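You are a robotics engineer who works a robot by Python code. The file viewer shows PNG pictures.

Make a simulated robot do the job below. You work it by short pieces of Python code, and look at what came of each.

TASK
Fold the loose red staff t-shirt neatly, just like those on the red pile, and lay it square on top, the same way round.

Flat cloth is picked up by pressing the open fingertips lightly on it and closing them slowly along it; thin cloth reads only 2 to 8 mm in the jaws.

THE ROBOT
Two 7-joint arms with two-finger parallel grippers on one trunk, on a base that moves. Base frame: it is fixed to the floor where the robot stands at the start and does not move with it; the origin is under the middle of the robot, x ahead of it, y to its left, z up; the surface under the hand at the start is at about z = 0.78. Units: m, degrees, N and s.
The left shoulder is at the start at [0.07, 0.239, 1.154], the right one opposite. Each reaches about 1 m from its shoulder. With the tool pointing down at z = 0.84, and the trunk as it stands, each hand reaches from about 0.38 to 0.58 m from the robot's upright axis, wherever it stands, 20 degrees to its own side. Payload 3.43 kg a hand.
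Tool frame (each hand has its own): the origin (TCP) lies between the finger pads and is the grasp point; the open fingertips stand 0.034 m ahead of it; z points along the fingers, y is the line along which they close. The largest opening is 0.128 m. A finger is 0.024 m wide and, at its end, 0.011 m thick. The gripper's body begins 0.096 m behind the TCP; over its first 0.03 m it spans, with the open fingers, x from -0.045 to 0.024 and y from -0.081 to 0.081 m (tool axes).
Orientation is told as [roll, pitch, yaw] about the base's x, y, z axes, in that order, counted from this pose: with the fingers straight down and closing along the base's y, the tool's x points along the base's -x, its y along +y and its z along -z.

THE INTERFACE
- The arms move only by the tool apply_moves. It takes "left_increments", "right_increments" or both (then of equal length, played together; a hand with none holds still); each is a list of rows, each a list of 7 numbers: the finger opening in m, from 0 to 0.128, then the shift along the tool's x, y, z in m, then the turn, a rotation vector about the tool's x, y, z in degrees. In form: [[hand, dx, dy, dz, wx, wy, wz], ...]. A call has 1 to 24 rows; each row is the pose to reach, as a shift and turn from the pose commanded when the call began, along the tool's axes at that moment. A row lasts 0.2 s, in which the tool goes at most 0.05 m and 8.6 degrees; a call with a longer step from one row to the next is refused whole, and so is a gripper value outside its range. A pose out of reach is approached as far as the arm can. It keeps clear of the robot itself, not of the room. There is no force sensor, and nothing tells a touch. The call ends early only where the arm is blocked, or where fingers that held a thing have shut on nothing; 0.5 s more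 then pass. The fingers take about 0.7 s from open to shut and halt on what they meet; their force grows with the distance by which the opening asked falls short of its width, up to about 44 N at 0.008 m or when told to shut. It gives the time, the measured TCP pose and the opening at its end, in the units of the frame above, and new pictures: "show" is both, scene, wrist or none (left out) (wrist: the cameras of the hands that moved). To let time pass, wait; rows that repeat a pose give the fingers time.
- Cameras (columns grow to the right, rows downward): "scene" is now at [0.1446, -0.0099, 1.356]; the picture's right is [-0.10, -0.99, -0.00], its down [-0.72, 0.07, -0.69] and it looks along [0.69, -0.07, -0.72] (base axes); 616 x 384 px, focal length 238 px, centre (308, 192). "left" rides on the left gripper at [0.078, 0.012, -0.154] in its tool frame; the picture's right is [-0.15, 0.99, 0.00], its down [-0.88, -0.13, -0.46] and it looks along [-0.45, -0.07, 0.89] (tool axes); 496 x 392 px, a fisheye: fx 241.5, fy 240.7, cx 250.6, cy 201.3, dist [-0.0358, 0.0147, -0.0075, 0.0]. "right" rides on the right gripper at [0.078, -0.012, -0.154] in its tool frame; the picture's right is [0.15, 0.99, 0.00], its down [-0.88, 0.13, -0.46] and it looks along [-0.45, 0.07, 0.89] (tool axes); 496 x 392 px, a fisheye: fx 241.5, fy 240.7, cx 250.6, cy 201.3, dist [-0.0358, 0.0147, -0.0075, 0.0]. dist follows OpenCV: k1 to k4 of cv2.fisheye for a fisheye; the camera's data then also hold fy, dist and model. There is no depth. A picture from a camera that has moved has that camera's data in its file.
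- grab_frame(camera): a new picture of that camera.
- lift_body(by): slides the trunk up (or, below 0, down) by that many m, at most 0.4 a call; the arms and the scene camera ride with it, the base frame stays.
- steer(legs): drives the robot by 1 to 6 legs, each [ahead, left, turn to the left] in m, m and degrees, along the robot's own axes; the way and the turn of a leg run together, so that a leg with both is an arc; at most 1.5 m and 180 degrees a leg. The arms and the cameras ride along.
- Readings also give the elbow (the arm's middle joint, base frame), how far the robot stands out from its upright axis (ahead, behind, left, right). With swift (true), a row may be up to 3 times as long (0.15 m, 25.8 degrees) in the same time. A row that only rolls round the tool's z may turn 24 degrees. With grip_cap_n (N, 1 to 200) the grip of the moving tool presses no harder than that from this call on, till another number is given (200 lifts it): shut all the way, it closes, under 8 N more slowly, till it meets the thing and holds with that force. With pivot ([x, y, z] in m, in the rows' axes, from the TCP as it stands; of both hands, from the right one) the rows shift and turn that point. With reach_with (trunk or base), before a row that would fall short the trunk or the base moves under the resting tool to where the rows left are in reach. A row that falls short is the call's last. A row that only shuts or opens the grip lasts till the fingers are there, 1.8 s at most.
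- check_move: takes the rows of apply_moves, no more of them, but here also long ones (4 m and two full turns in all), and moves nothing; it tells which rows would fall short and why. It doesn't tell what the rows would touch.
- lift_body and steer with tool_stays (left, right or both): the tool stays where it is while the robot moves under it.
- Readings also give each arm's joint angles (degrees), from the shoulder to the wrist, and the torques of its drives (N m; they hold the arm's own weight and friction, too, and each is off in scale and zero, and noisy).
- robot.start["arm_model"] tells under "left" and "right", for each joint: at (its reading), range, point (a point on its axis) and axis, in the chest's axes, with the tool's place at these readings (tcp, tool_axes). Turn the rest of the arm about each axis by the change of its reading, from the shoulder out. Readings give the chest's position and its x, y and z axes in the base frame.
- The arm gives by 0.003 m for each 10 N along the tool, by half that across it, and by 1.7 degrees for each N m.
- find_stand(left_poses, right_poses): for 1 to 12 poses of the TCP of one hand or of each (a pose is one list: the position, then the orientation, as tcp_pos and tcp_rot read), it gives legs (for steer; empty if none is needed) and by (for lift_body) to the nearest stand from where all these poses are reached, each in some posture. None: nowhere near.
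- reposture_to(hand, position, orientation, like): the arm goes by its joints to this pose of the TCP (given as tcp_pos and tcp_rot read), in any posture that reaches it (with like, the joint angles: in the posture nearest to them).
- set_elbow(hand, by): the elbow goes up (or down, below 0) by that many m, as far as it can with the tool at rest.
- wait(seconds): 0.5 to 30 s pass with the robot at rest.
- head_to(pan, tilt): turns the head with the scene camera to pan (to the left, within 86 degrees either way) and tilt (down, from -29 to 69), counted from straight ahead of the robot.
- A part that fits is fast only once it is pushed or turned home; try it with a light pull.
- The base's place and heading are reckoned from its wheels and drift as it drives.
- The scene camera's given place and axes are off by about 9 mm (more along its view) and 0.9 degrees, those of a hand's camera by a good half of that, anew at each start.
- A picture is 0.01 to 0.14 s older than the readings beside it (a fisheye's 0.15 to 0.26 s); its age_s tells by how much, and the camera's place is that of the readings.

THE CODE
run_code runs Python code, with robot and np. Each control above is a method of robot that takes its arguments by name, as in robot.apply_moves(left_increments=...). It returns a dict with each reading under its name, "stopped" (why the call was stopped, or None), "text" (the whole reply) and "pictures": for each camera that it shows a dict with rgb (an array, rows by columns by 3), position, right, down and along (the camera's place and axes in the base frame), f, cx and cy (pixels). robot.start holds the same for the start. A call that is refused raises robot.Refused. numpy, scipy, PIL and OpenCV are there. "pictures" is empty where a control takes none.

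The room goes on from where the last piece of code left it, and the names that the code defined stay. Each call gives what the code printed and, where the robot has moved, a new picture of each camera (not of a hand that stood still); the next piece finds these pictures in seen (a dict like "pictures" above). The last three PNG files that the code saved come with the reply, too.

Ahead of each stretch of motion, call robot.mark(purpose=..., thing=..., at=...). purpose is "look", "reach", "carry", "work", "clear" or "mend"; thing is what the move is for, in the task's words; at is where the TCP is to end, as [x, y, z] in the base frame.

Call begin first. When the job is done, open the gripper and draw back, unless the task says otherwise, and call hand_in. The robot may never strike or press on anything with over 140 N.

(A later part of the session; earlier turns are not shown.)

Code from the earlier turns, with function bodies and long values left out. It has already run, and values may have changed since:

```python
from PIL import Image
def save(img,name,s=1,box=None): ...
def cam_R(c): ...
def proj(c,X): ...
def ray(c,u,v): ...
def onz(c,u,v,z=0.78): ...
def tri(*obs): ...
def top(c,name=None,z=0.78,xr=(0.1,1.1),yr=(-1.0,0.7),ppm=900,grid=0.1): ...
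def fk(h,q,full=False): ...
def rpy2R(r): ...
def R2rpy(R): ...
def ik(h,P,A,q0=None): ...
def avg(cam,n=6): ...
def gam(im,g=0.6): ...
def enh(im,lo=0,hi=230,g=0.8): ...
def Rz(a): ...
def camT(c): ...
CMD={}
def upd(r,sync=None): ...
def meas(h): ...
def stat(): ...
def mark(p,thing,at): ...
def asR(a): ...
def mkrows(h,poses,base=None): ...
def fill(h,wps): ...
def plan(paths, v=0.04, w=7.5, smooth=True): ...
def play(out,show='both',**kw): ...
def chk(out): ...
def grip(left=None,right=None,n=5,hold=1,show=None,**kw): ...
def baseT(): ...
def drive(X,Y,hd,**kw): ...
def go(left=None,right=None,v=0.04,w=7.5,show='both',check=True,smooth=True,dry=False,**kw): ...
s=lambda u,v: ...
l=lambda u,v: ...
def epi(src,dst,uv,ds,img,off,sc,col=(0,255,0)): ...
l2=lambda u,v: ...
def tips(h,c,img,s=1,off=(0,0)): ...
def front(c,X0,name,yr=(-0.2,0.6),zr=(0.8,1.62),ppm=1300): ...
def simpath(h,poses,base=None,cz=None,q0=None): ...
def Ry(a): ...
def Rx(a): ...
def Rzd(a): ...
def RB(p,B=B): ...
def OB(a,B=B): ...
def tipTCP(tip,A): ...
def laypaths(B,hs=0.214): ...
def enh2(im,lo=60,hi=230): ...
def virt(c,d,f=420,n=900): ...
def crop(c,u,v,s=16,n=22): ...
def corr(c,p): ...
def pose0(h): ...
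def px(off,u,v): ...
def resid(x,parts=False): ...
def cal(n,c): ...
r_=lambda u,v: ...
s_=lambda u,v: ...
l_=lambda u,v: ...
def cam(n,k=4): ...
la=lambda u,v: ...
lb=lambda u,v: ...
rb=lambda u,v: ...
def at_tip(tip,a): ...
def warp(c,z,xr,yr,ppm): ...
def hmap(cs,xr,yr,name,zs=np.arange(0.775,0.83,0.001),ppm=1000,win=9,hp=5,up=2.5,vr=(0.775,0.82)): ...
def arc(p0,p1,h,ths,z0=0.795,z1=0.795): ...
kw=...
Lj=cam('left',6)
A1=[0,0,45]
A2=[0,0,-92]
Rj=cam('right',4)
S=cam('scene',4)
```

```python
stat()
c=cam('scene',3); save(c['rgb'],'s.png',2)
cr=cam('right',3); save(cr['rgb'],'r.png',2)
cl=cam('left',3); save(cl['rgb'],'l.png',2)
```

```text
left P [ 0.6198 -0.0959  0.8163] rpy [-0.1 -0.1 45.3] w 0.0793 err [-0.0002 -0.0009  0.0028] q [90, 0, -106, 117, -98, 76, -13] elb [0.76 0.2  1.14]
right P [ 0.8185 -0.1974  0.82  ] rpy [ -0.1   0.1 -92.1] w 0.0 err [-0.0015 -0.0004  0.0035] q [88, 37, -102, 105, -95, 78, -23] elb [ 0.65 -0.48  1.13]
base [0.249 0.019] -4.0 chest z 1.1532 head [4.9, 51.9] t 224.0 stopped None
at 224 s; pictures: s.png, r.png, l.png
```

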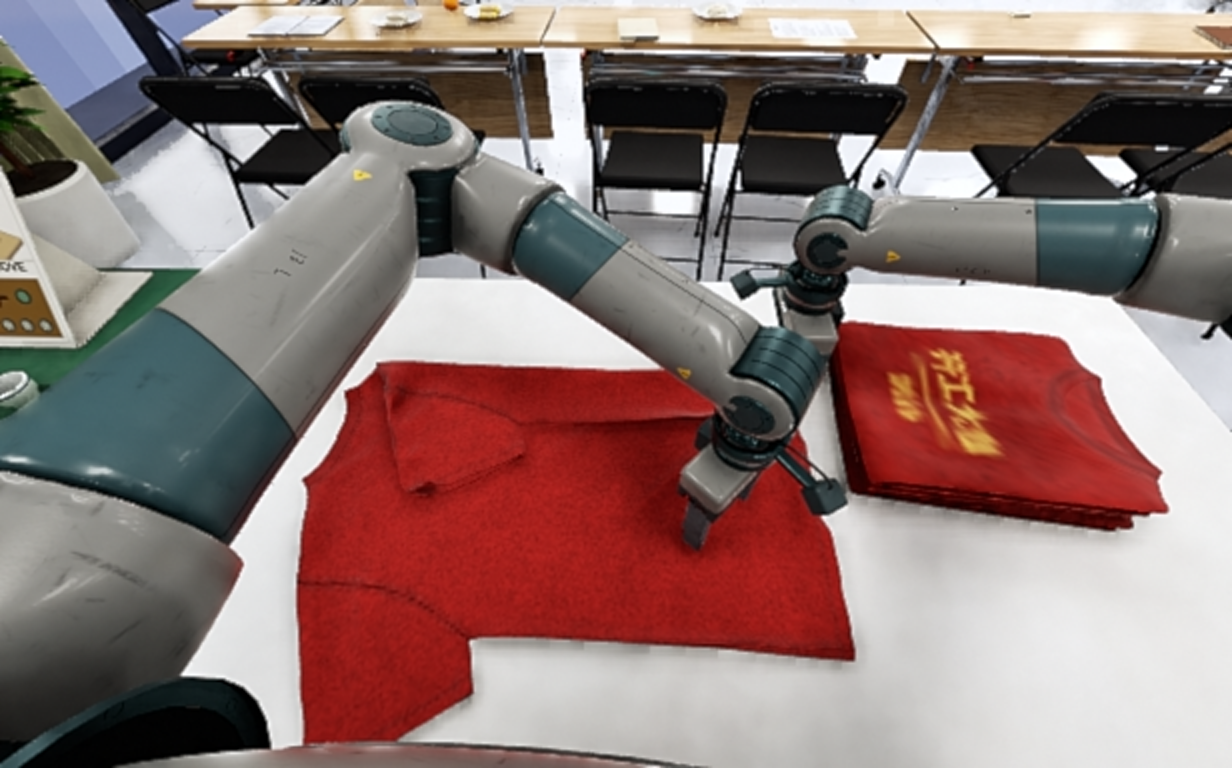

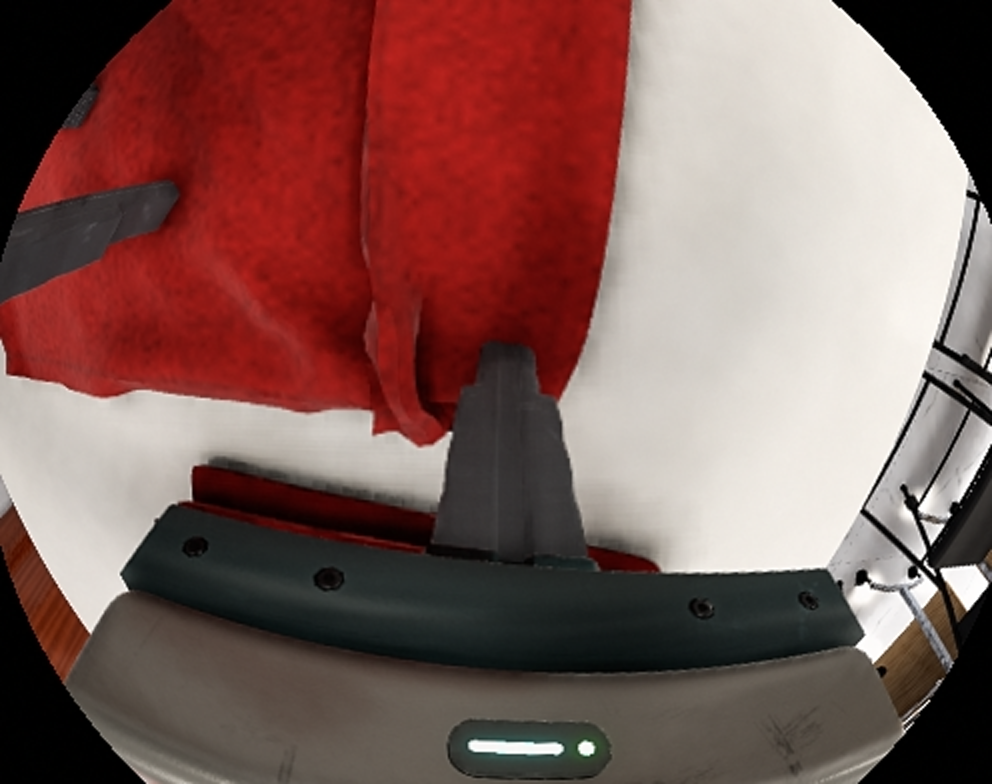

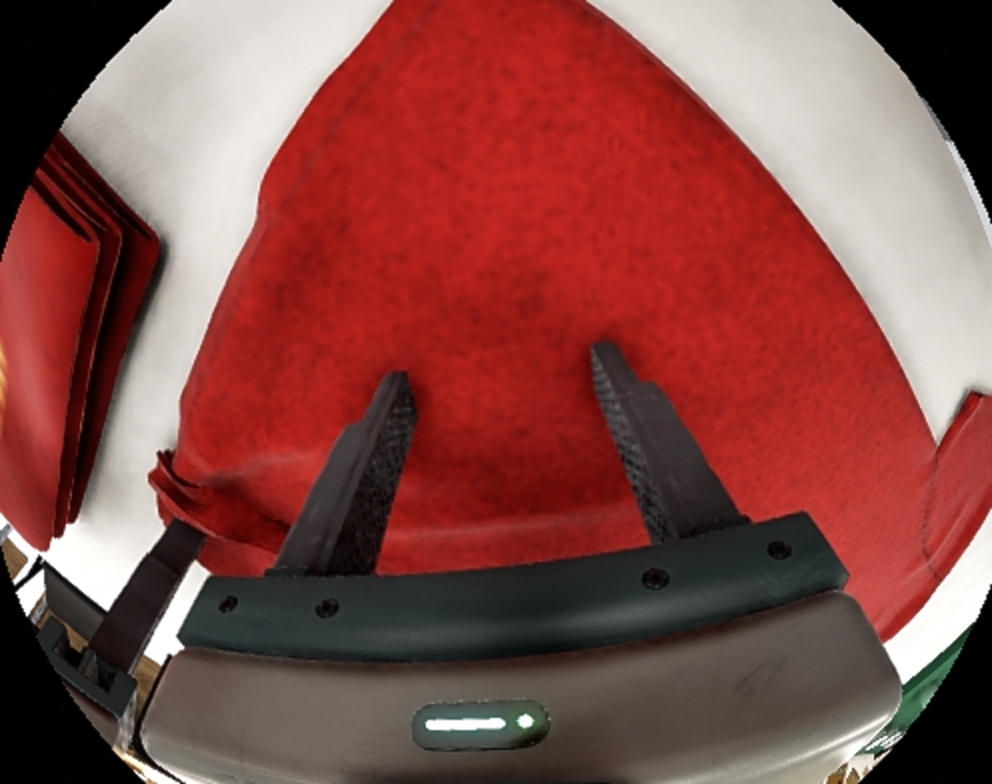

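```python
mark('work','red t-shirt: smooth the folded side',[0.785,-0.196,0.8175])
P,A,g=CMD['right']
y=A[:,1]; y=y if y[0]>0 else -y
rows=[(P-y*o/2+np.array([0,0,0.001*min(1,o/0.02)]),A,o) for o in np.linspace(0,0.07,8)[1:]]
rows.append(rows[-1])
r=play({'right':rows},'both'); stat()
cr=cam('right',3); save(cr['rgb'],'r.png',2)
```

```text
left P [ 0.6199 -0.0959  0.8163] rpy [-0.1 -0.1 45.3] w 0.0793 err [-0.0001 -0.0009  0.0028] q [90, 0, -106, 117, -98, 76, -13] elb [0.76 0.2  1.14]
right P [ 0.7857 -0.1962  0.8197] rpy [ -0.4   0.2 -92.1] w 0.0694 err [ 0.0007 -0.0004  0.0022] q [87, 39, -102, 111, -97, 78, -19] elb [ 0.64 -0.49  1.13]
base [0.249 0.019] -4.0 chest z 1.1532 head [4.9, 51.9] t 226.0 stopped None
at 226 s; pictures: scene, right, r.png
```

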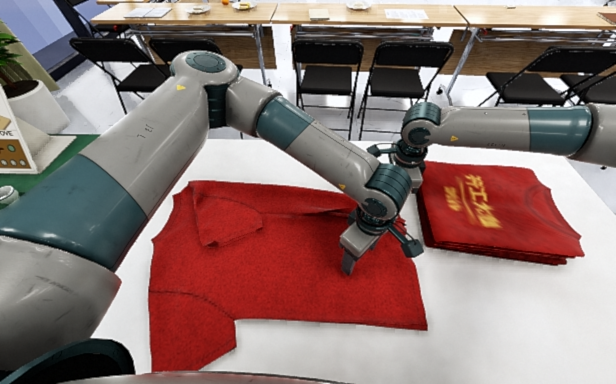

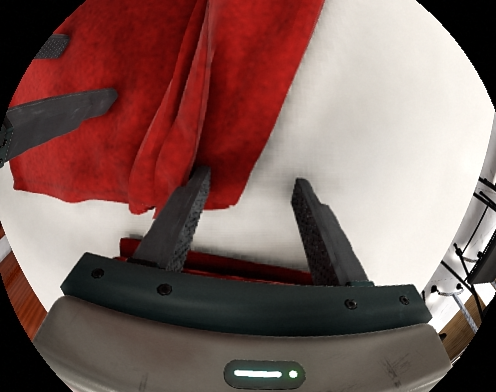

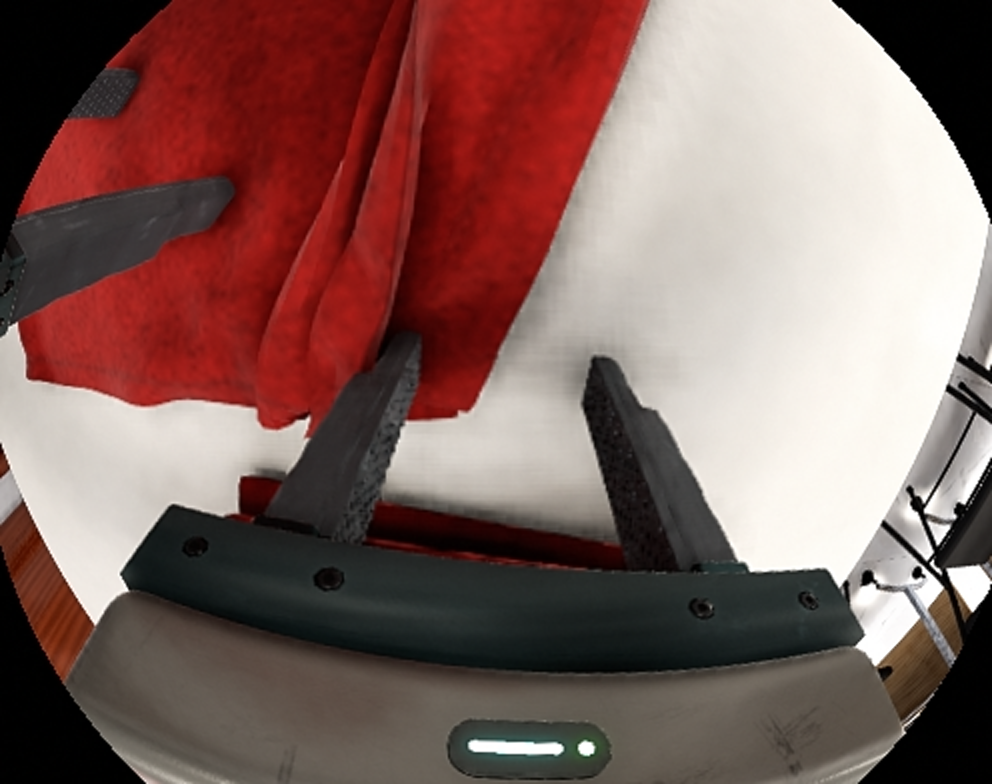

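```python
mark('mend','red t-shirt: pull the pleat out',[0.857,-0.198,0.8165])
P,A,g=CMD['right']
P1=P+y*0.072+np.array([0,0,-0.001])
r=go(right=[(P+y*0.005+np.array([0,0,-0.001]),A,0.07),(P1,A,0.07)],v=0.014,show=None); stat()
cr=cam('right',3); save(cr['rgb'],'r.png',2)
cl=cam('left',3); save(cl['rgb'],'l.png',2)
```

```text
6 rows: every row is in reach
left P [ 0.6198 -0.0959  0.8163] rpy [-0.1 -0.1 45.3] w 0.0793 err [-0.0002 -0.0009  0.0028] q [90, 0, -106, 117, -98, 76, -13] elb [0.76 0.2  1.14]
right P [ 0.8555 -0.1991  0.8193] rpy [ -0.9   0.2 -92.1] w 0.0699 err [-0.0015 -0.0008  0.0028] q [88, 34, -101, 96, -93, 78, -29] elb [ 0.66 -0.46  1.13]
base [0.249 0.019] -4.0 chest z 1.1524 head [4.9, 51.9] t 228.0 stopped None
at 228 s; pictures: scene, right, r.png, l.png
```

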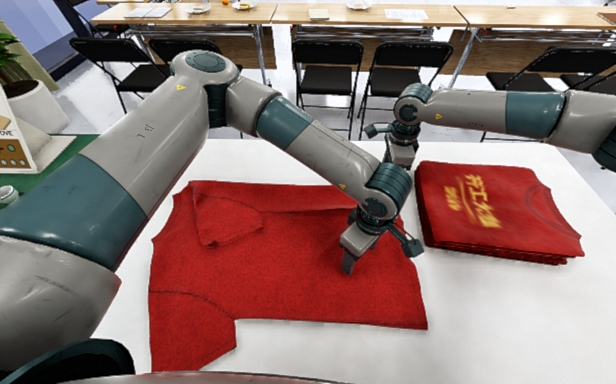

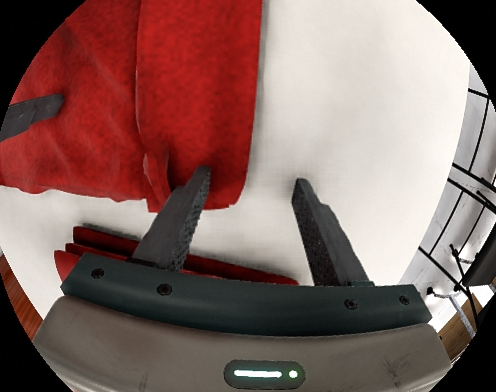

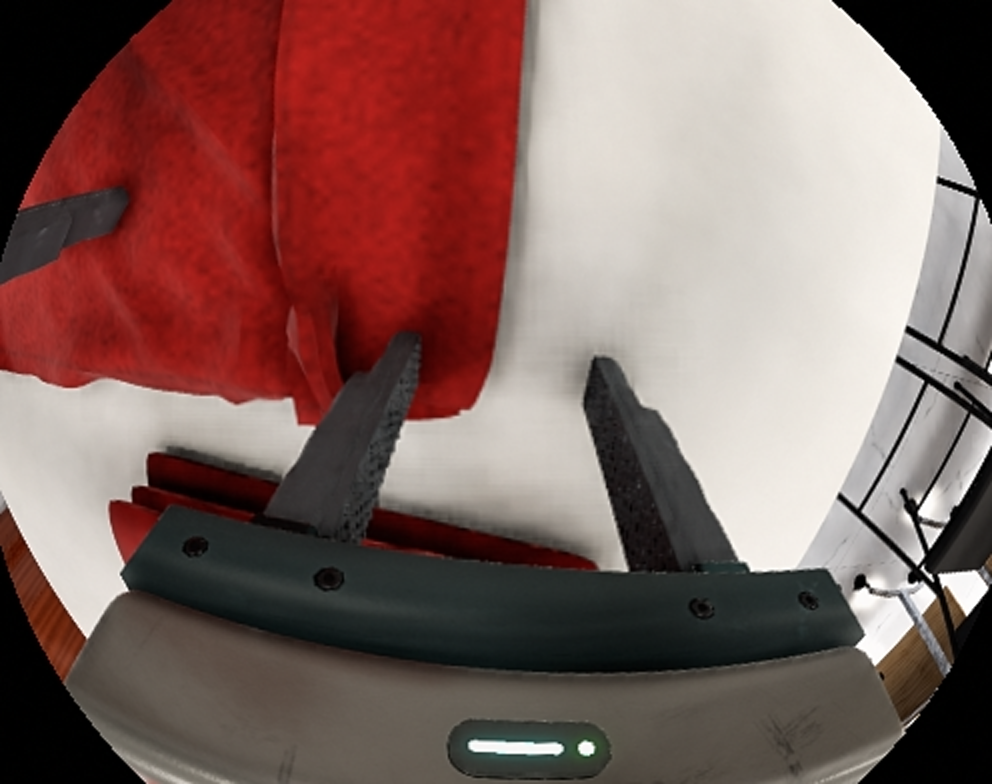

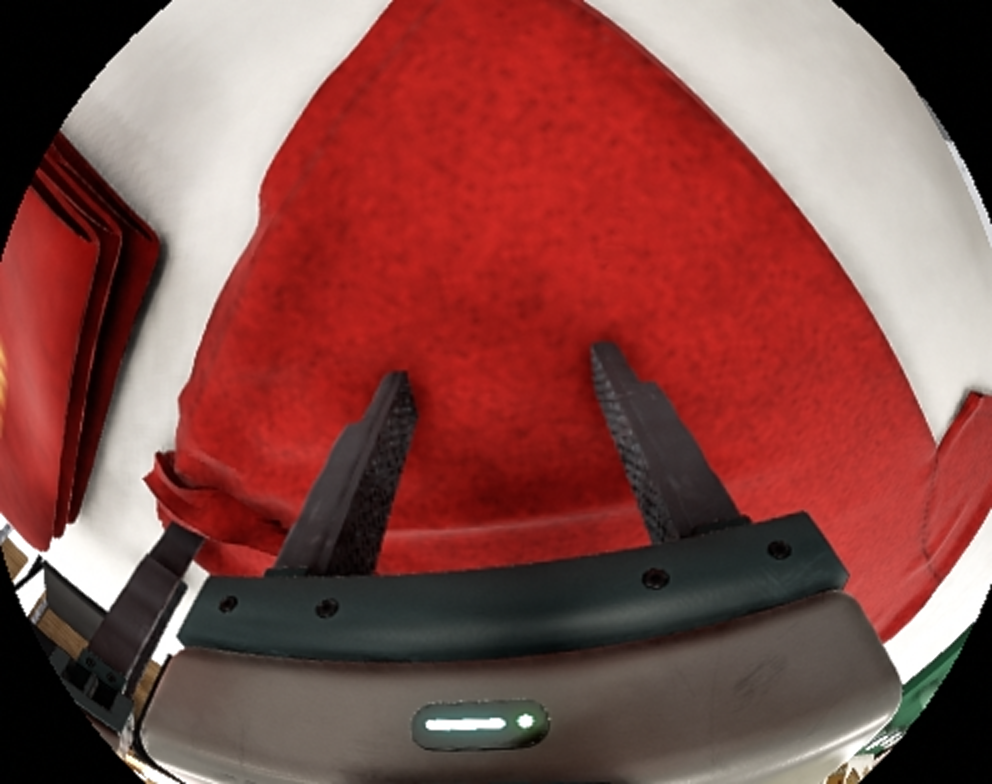

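```python
cr=cam('right',8); cl=cam('left',8)
save(gam(cr['rgb'],0.7),'r.png',7,(110,120,240,240))
save(gam(cl['rgb'],0.7),'l.png',8,(50,195,170,300))
```

```text
at 228 s; pictures: r.png, l.png
```

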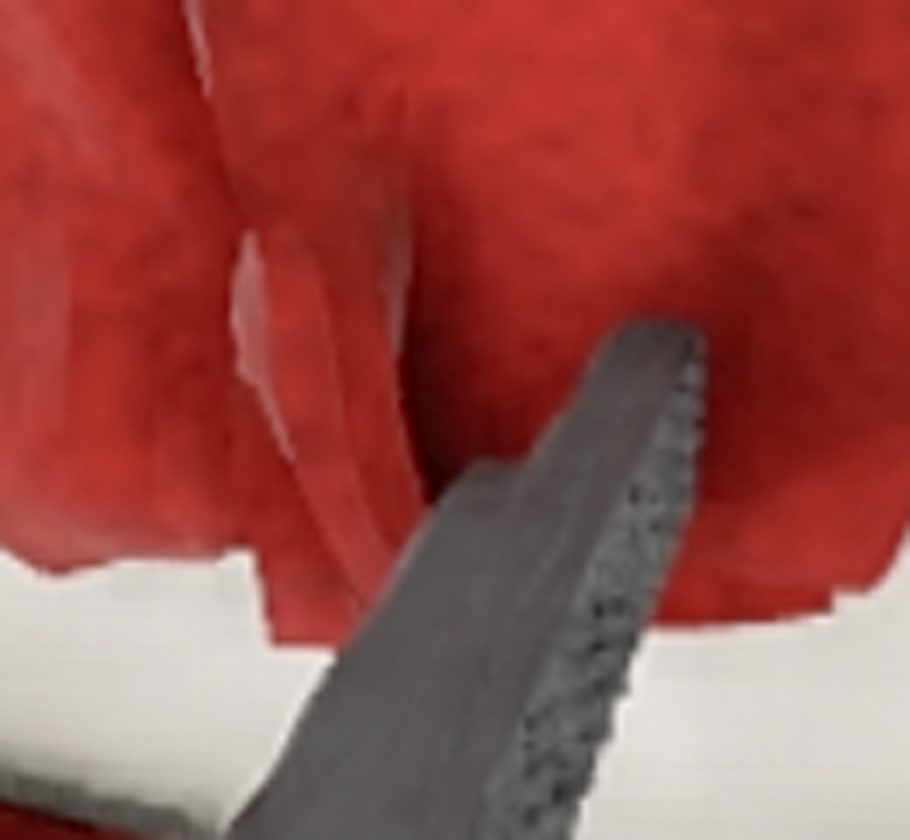

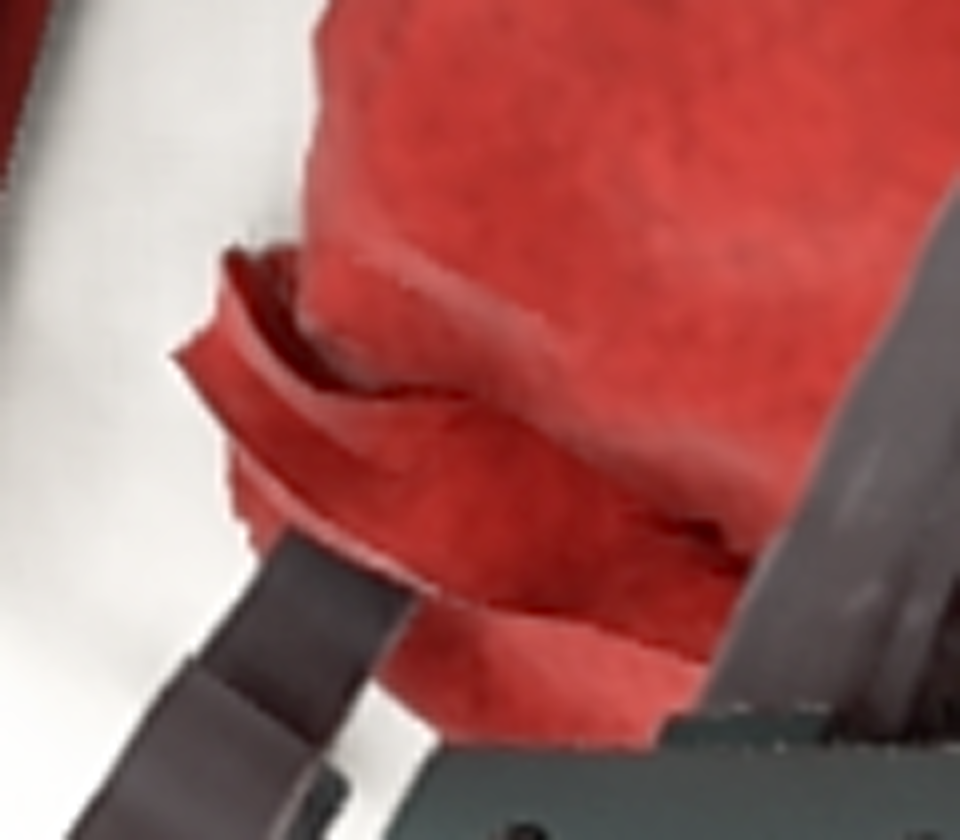

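```python
mark('mend','red t-shirt: lay the curled corner flat',[0.79,-0.205,0.8165])
A0=asR([0,0,-92])
def pinpose(o,dh,z=0.7825,pin=(0.834,-0.205)):
    th=np.degrees(np.arcsin(dh/(o+0.011))); A=Ry(th)@A0
    yv=A[:,1] if A[0,1]>0 else -A[:,1]
    return (np.array([*pin,z])-0.034*A[:,2]-(o/2+0.011)*yv,A,o)
print(Ry(10)@np.array([1,0,0]))
P,A,g=CMD['right']
rows=[(P+[0,0,0.012],A,0.07),pinpose(0.05,0.005,0.797,(0.878,-0.201)),pinpose(0.03,0.005,0.797,(0.853,-0.204)),pinpose(0.014,0.005,0.795),pinpose(0.014,0.005,0.787),pinpose(0.014,0.005),pinpose(0.014,0.005)]
rows+=[pinpose(o,0.0055) for o in np.linspace(0.014,0.07,8)[1:]]
for r_ in rows: print(r_[0].round(4),R2rpy(r_[1]).round(1),round(r_[2],3))
print(chk({'right':rows}))
r=play({'right':rows},None); stat()
cr=cam('right',4); save(cr['rgb'],'r.png',2)
cl=cam('left',4); save(gam(cl['rgb'],0.7),'l.png',8,(50,195,170,300))
```

```text
[ 0.98480775  0.         -0.17364818]
[ 0.857  -0.1983  0.8285] [  0.   0. -92.] 0.07
[ 0.8449 -0.1997  0.8338] [ -4.7  -0.2 -92. ] 0.05
[ 0.8314 -0.2031  0.8339] [ -7.   -0.2 -92. ] 0.03
[ 0.8232 -0.2044  0.8319] [-11.5  -0.4 -92. ] 0.014
[ 0.8232 -0.2044  0.8239] [-11.5  -0.4 -92. ] 0.014
[ 0.8232 -0.2044  0.8194] [-11.5  -0.4 -92. ] 0.014
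[ 0.8232 -0.2044  0.8194] [-11.5  -0.4 -92. ] 0.014
[ 0.818  -0.2042  0.8197] [ -9.6  -0.3 -92. ] 0.022
[ 0.8128 -0.2041  0.8197] [ -7.7  -0.3 -92. ] 0.03
[ 0.808  -0.204   0.8197] [ -6.4  -0.2 -92. ] 0.038
[ 0.8035 -0.2038  0.8196] [ -5.5  -0.2 -92. ] 0.046
[ 0.799  -0.2037  0.8196] [ -4.9  -0.2 -92. ] 0.054
[ 0.7947 -0.2035  0.8196] [ -4.3  -0.2 -92. ] 0.062
[ 0.7904 -0.2034  0.8195] [ -3.9  -0.1 -92. ] 0.07
14 rows: every row is in reach
True
left P [ 0.6199 -0.0959  0.8163] rpy [-0.1 -0.1 45.3] w 0.0793 err [-0.0001 -0.0009  0.0028] q [90, 0, -106, 117, -98, 76, -13] elb [0.76 0.2  1.14]
right P [ 0.7911 -0.2041  0.8219] rpy [ -3.6   0.2 -92.1] w 0.0697 err [ 0.0007 -0.0007  0.0024] q [88, 39, -101, 108, -93, 80, -23] elb [ 0.64 -0.49  1.13]
base [0.249 0.019] -4.0 chest z 1.1524 head [4.9, 51.9] t 231.5 stopped None
at 232 s; pictures: scene, right, r.png, l.png
```

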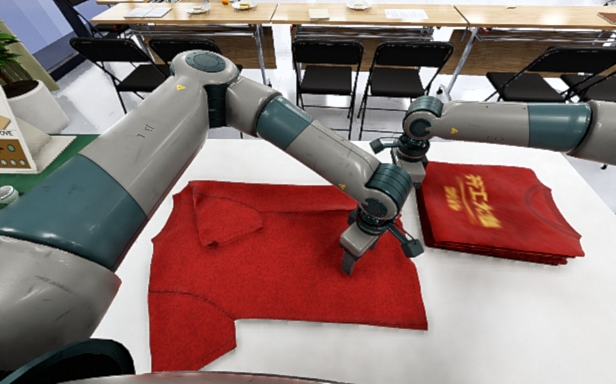

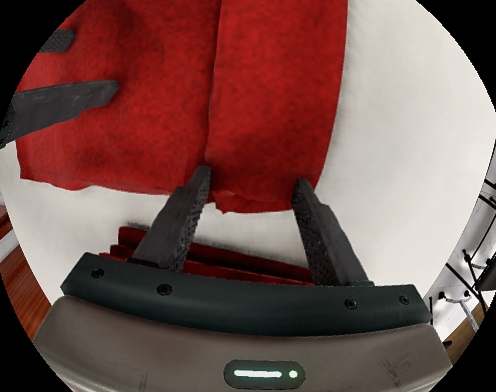

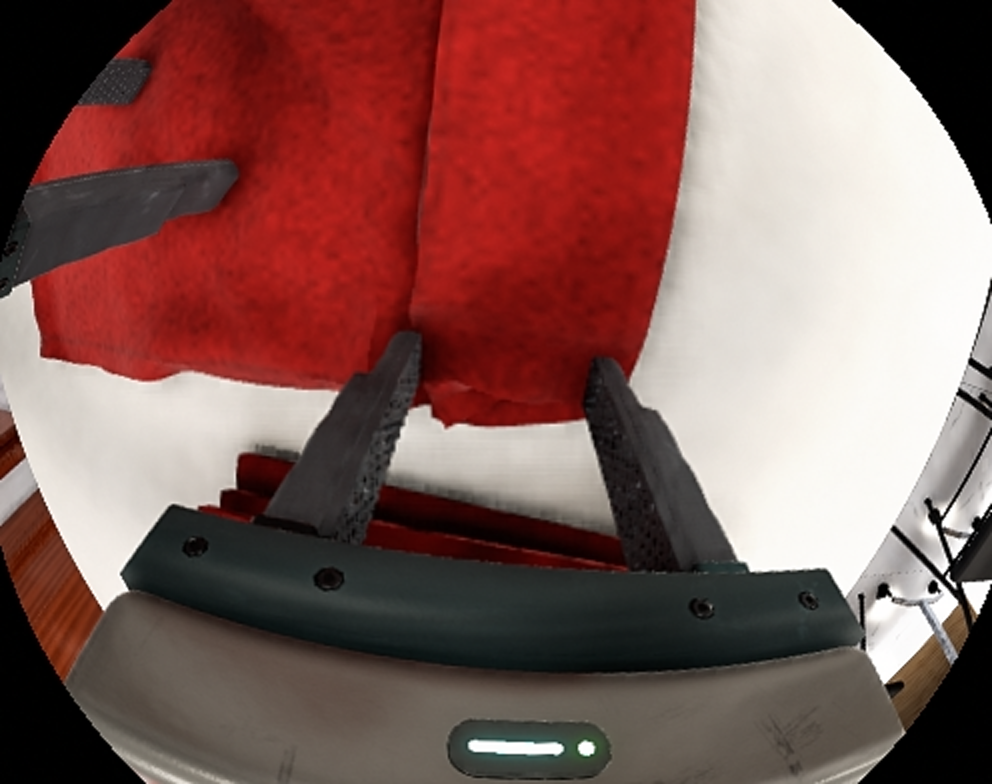

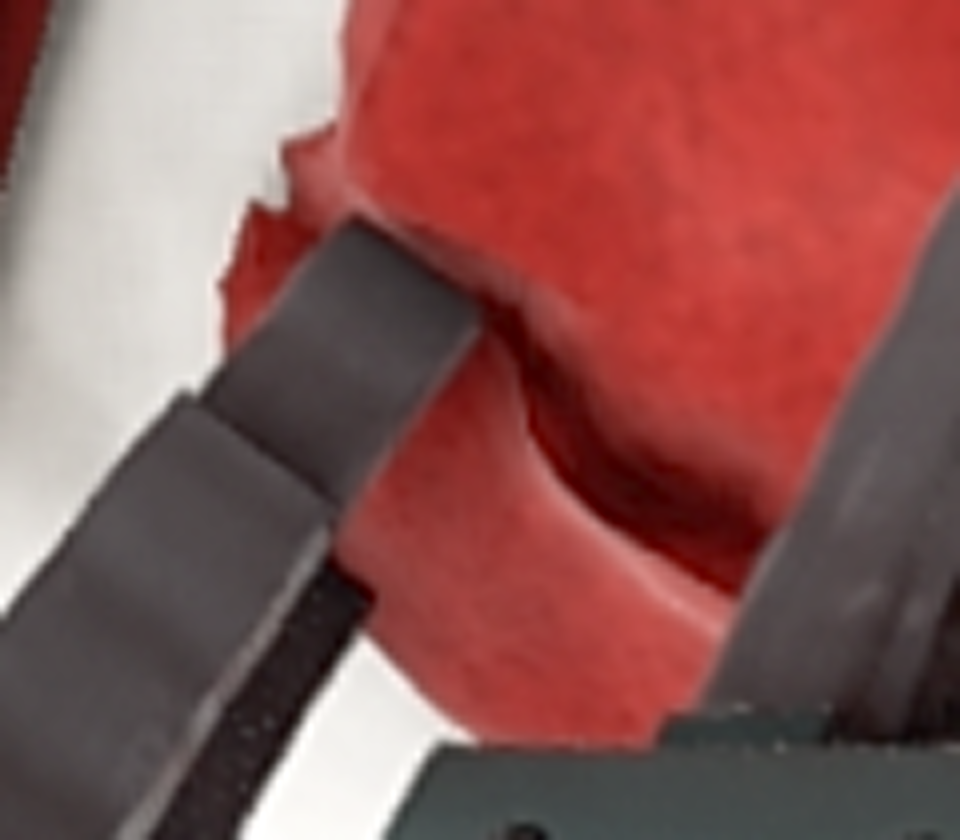

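```python
rows=[pinpose(0.07,0.002),pinpose(0.07,-0.0005),pinpose(0.07,-0.0005)]
r=play({'right':rows},None)
mark('clear','red t-shirt',[0.72,-0.22,0.93])
PL,AL,_=CMD['left']; PR,AR,_=CMD['right']
r=go(left=[(PL+[0,0,0.025],AL,0.08),([0.63,-0.05,0.90],[0,0,55],0.07),([0.66,0.16,0.95],[0,0,75],0.05)],
     right=[(PR+[0,0,0.025],AR,0.07),([0.775,-0.205,0.90],[0,0,-92],0.06),([0.70,-0.225,0.95],[0,0,-92],0.05)],v=[0.015,0.04,0.04],show=None); stat()
c=cam('scene',4); save(c['rgb'],'s.png',2)
cr=cam('right',4); save(cr['rgb'],'r.png',2)
cl=cam('left',4); save(cl['rgb'],'l.png',2)
```

```text
10 rows: every row is in reach
left P [0.6598 0.161  0.9496] rpy [-0.2 -0.1 74.9] w 0.0502 err [-0.0002  0.001  -0.0004] q [104, 42, -100, 140, -84, 82, -5] elb [0.68 0.5  1.23]
right P [ 0.6989 -0.2232  0.9503] rpy [  0.2  -0.2 -92.1] w 0.0504 err [-0.0011  0.0018  0.0003] q [100, 48, -96, 130, -84, 87, -11] elb [ 0.58 -0.54  1.2 ]
base [0.249 0.019] -4.0 chest z 1.1524 head [4.9, 51.9] t 235.9 stopped None
at 236 s; pictures: scene, right, left, s.png, r.png, l.png
```

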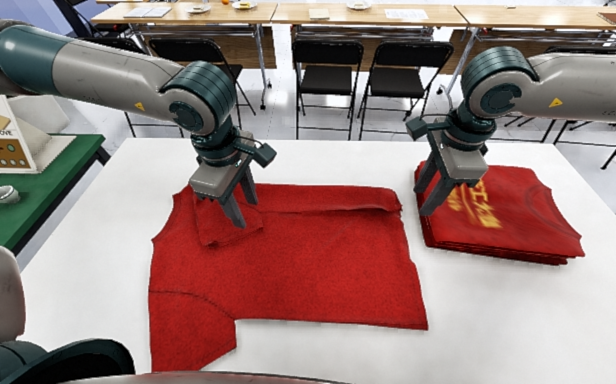

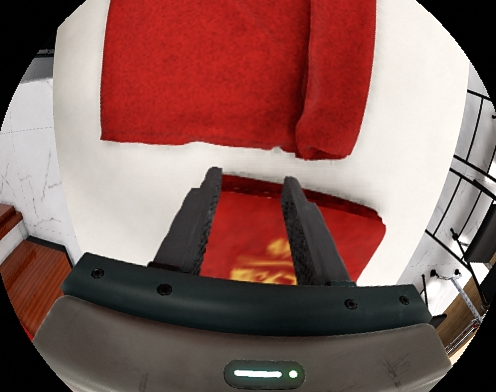

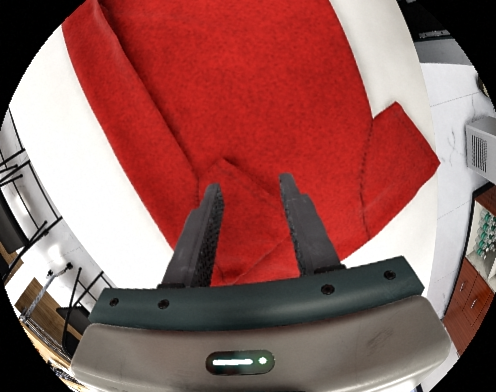

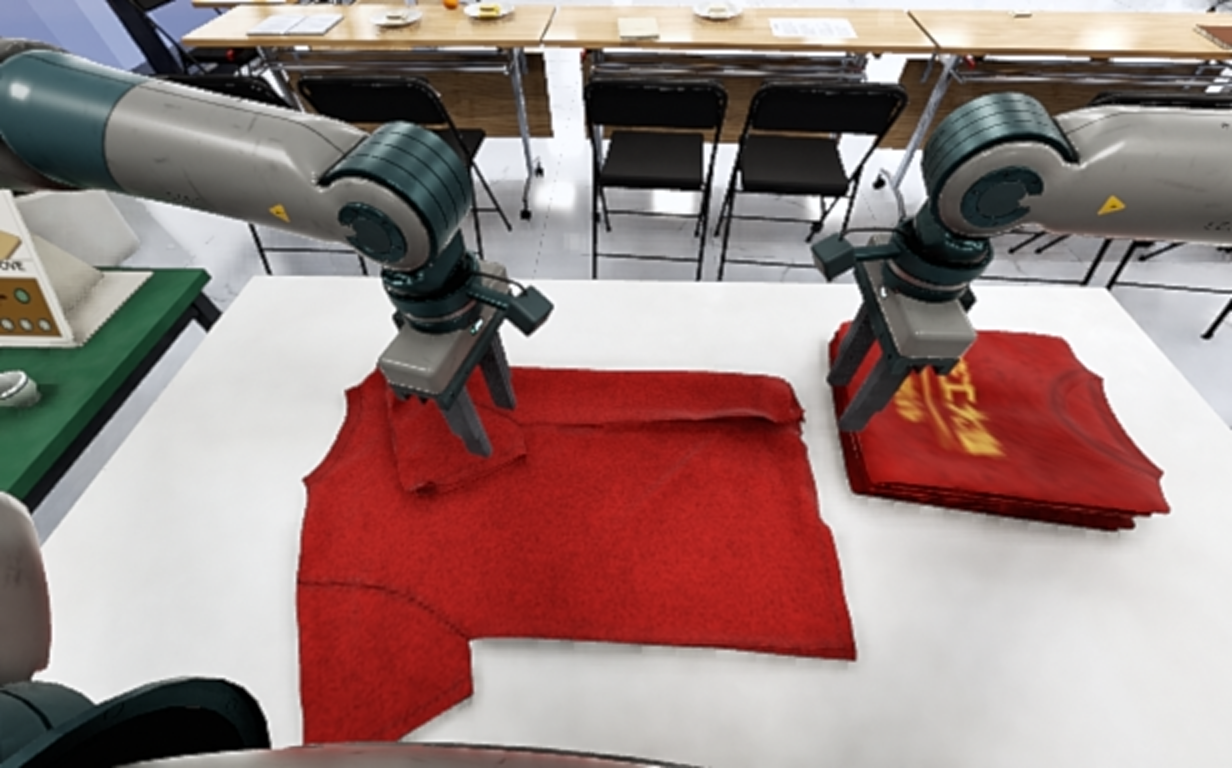

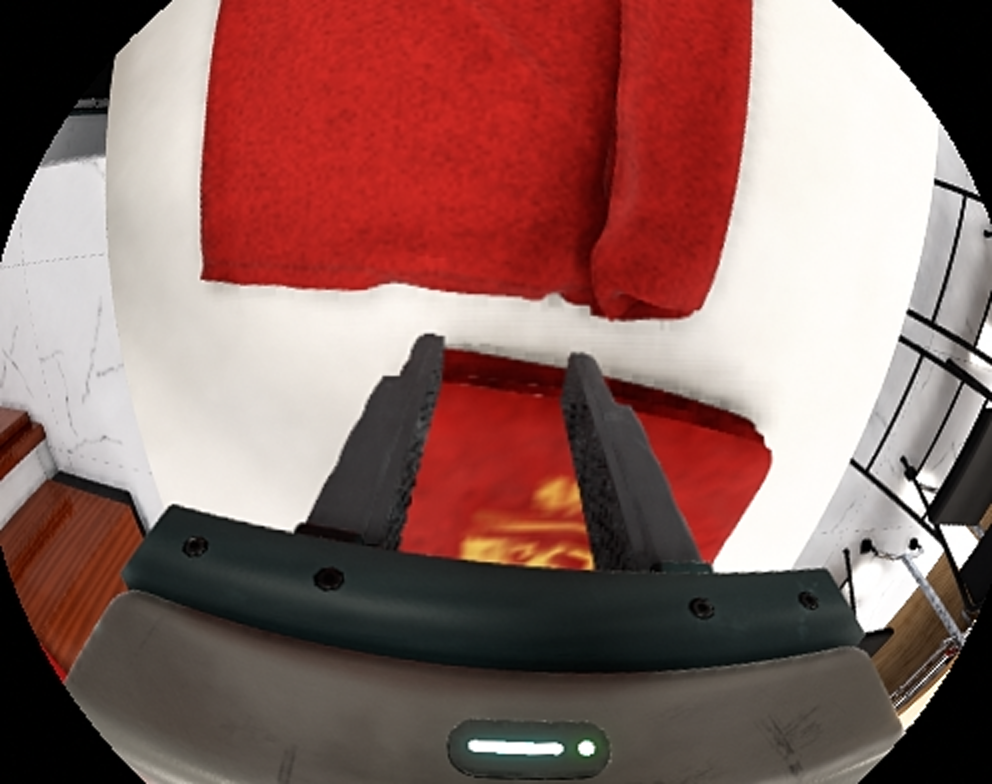

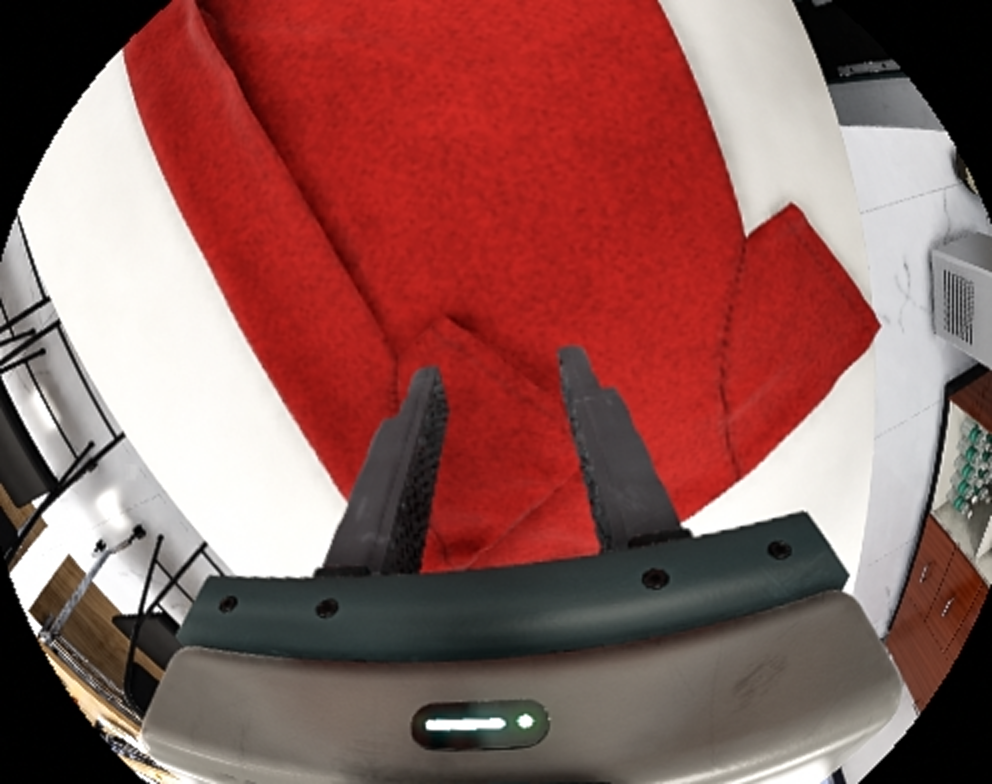

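```python
c=cam('scene',8); cr=cam('right',8); cl=cam('left',8)
top(c,'t1.png',z=0.785,xr=(0.3,1.0),yr=(-0.7,0.55),ppm=1200,grid=0.05)
Z,Q=hmap([c,cr],(0.44,0.9),(-0.27,0.15),'h.png')
a=top(cr,None,z=0.785,xr=(0.3,1.0),yr=(-0.4,0.2),ppm=1200,grid=0.05)
b=top(cl,None,z=0.785,xr=(0.3,1.0),yr=(-0.1,0.5),ppm=1200,grid=0.05)
Image.fromarray(np.hstack([b,a])).save('t2.png')
```

```text
at 236 s; pictures: t1.png, h.png, t2.png
```

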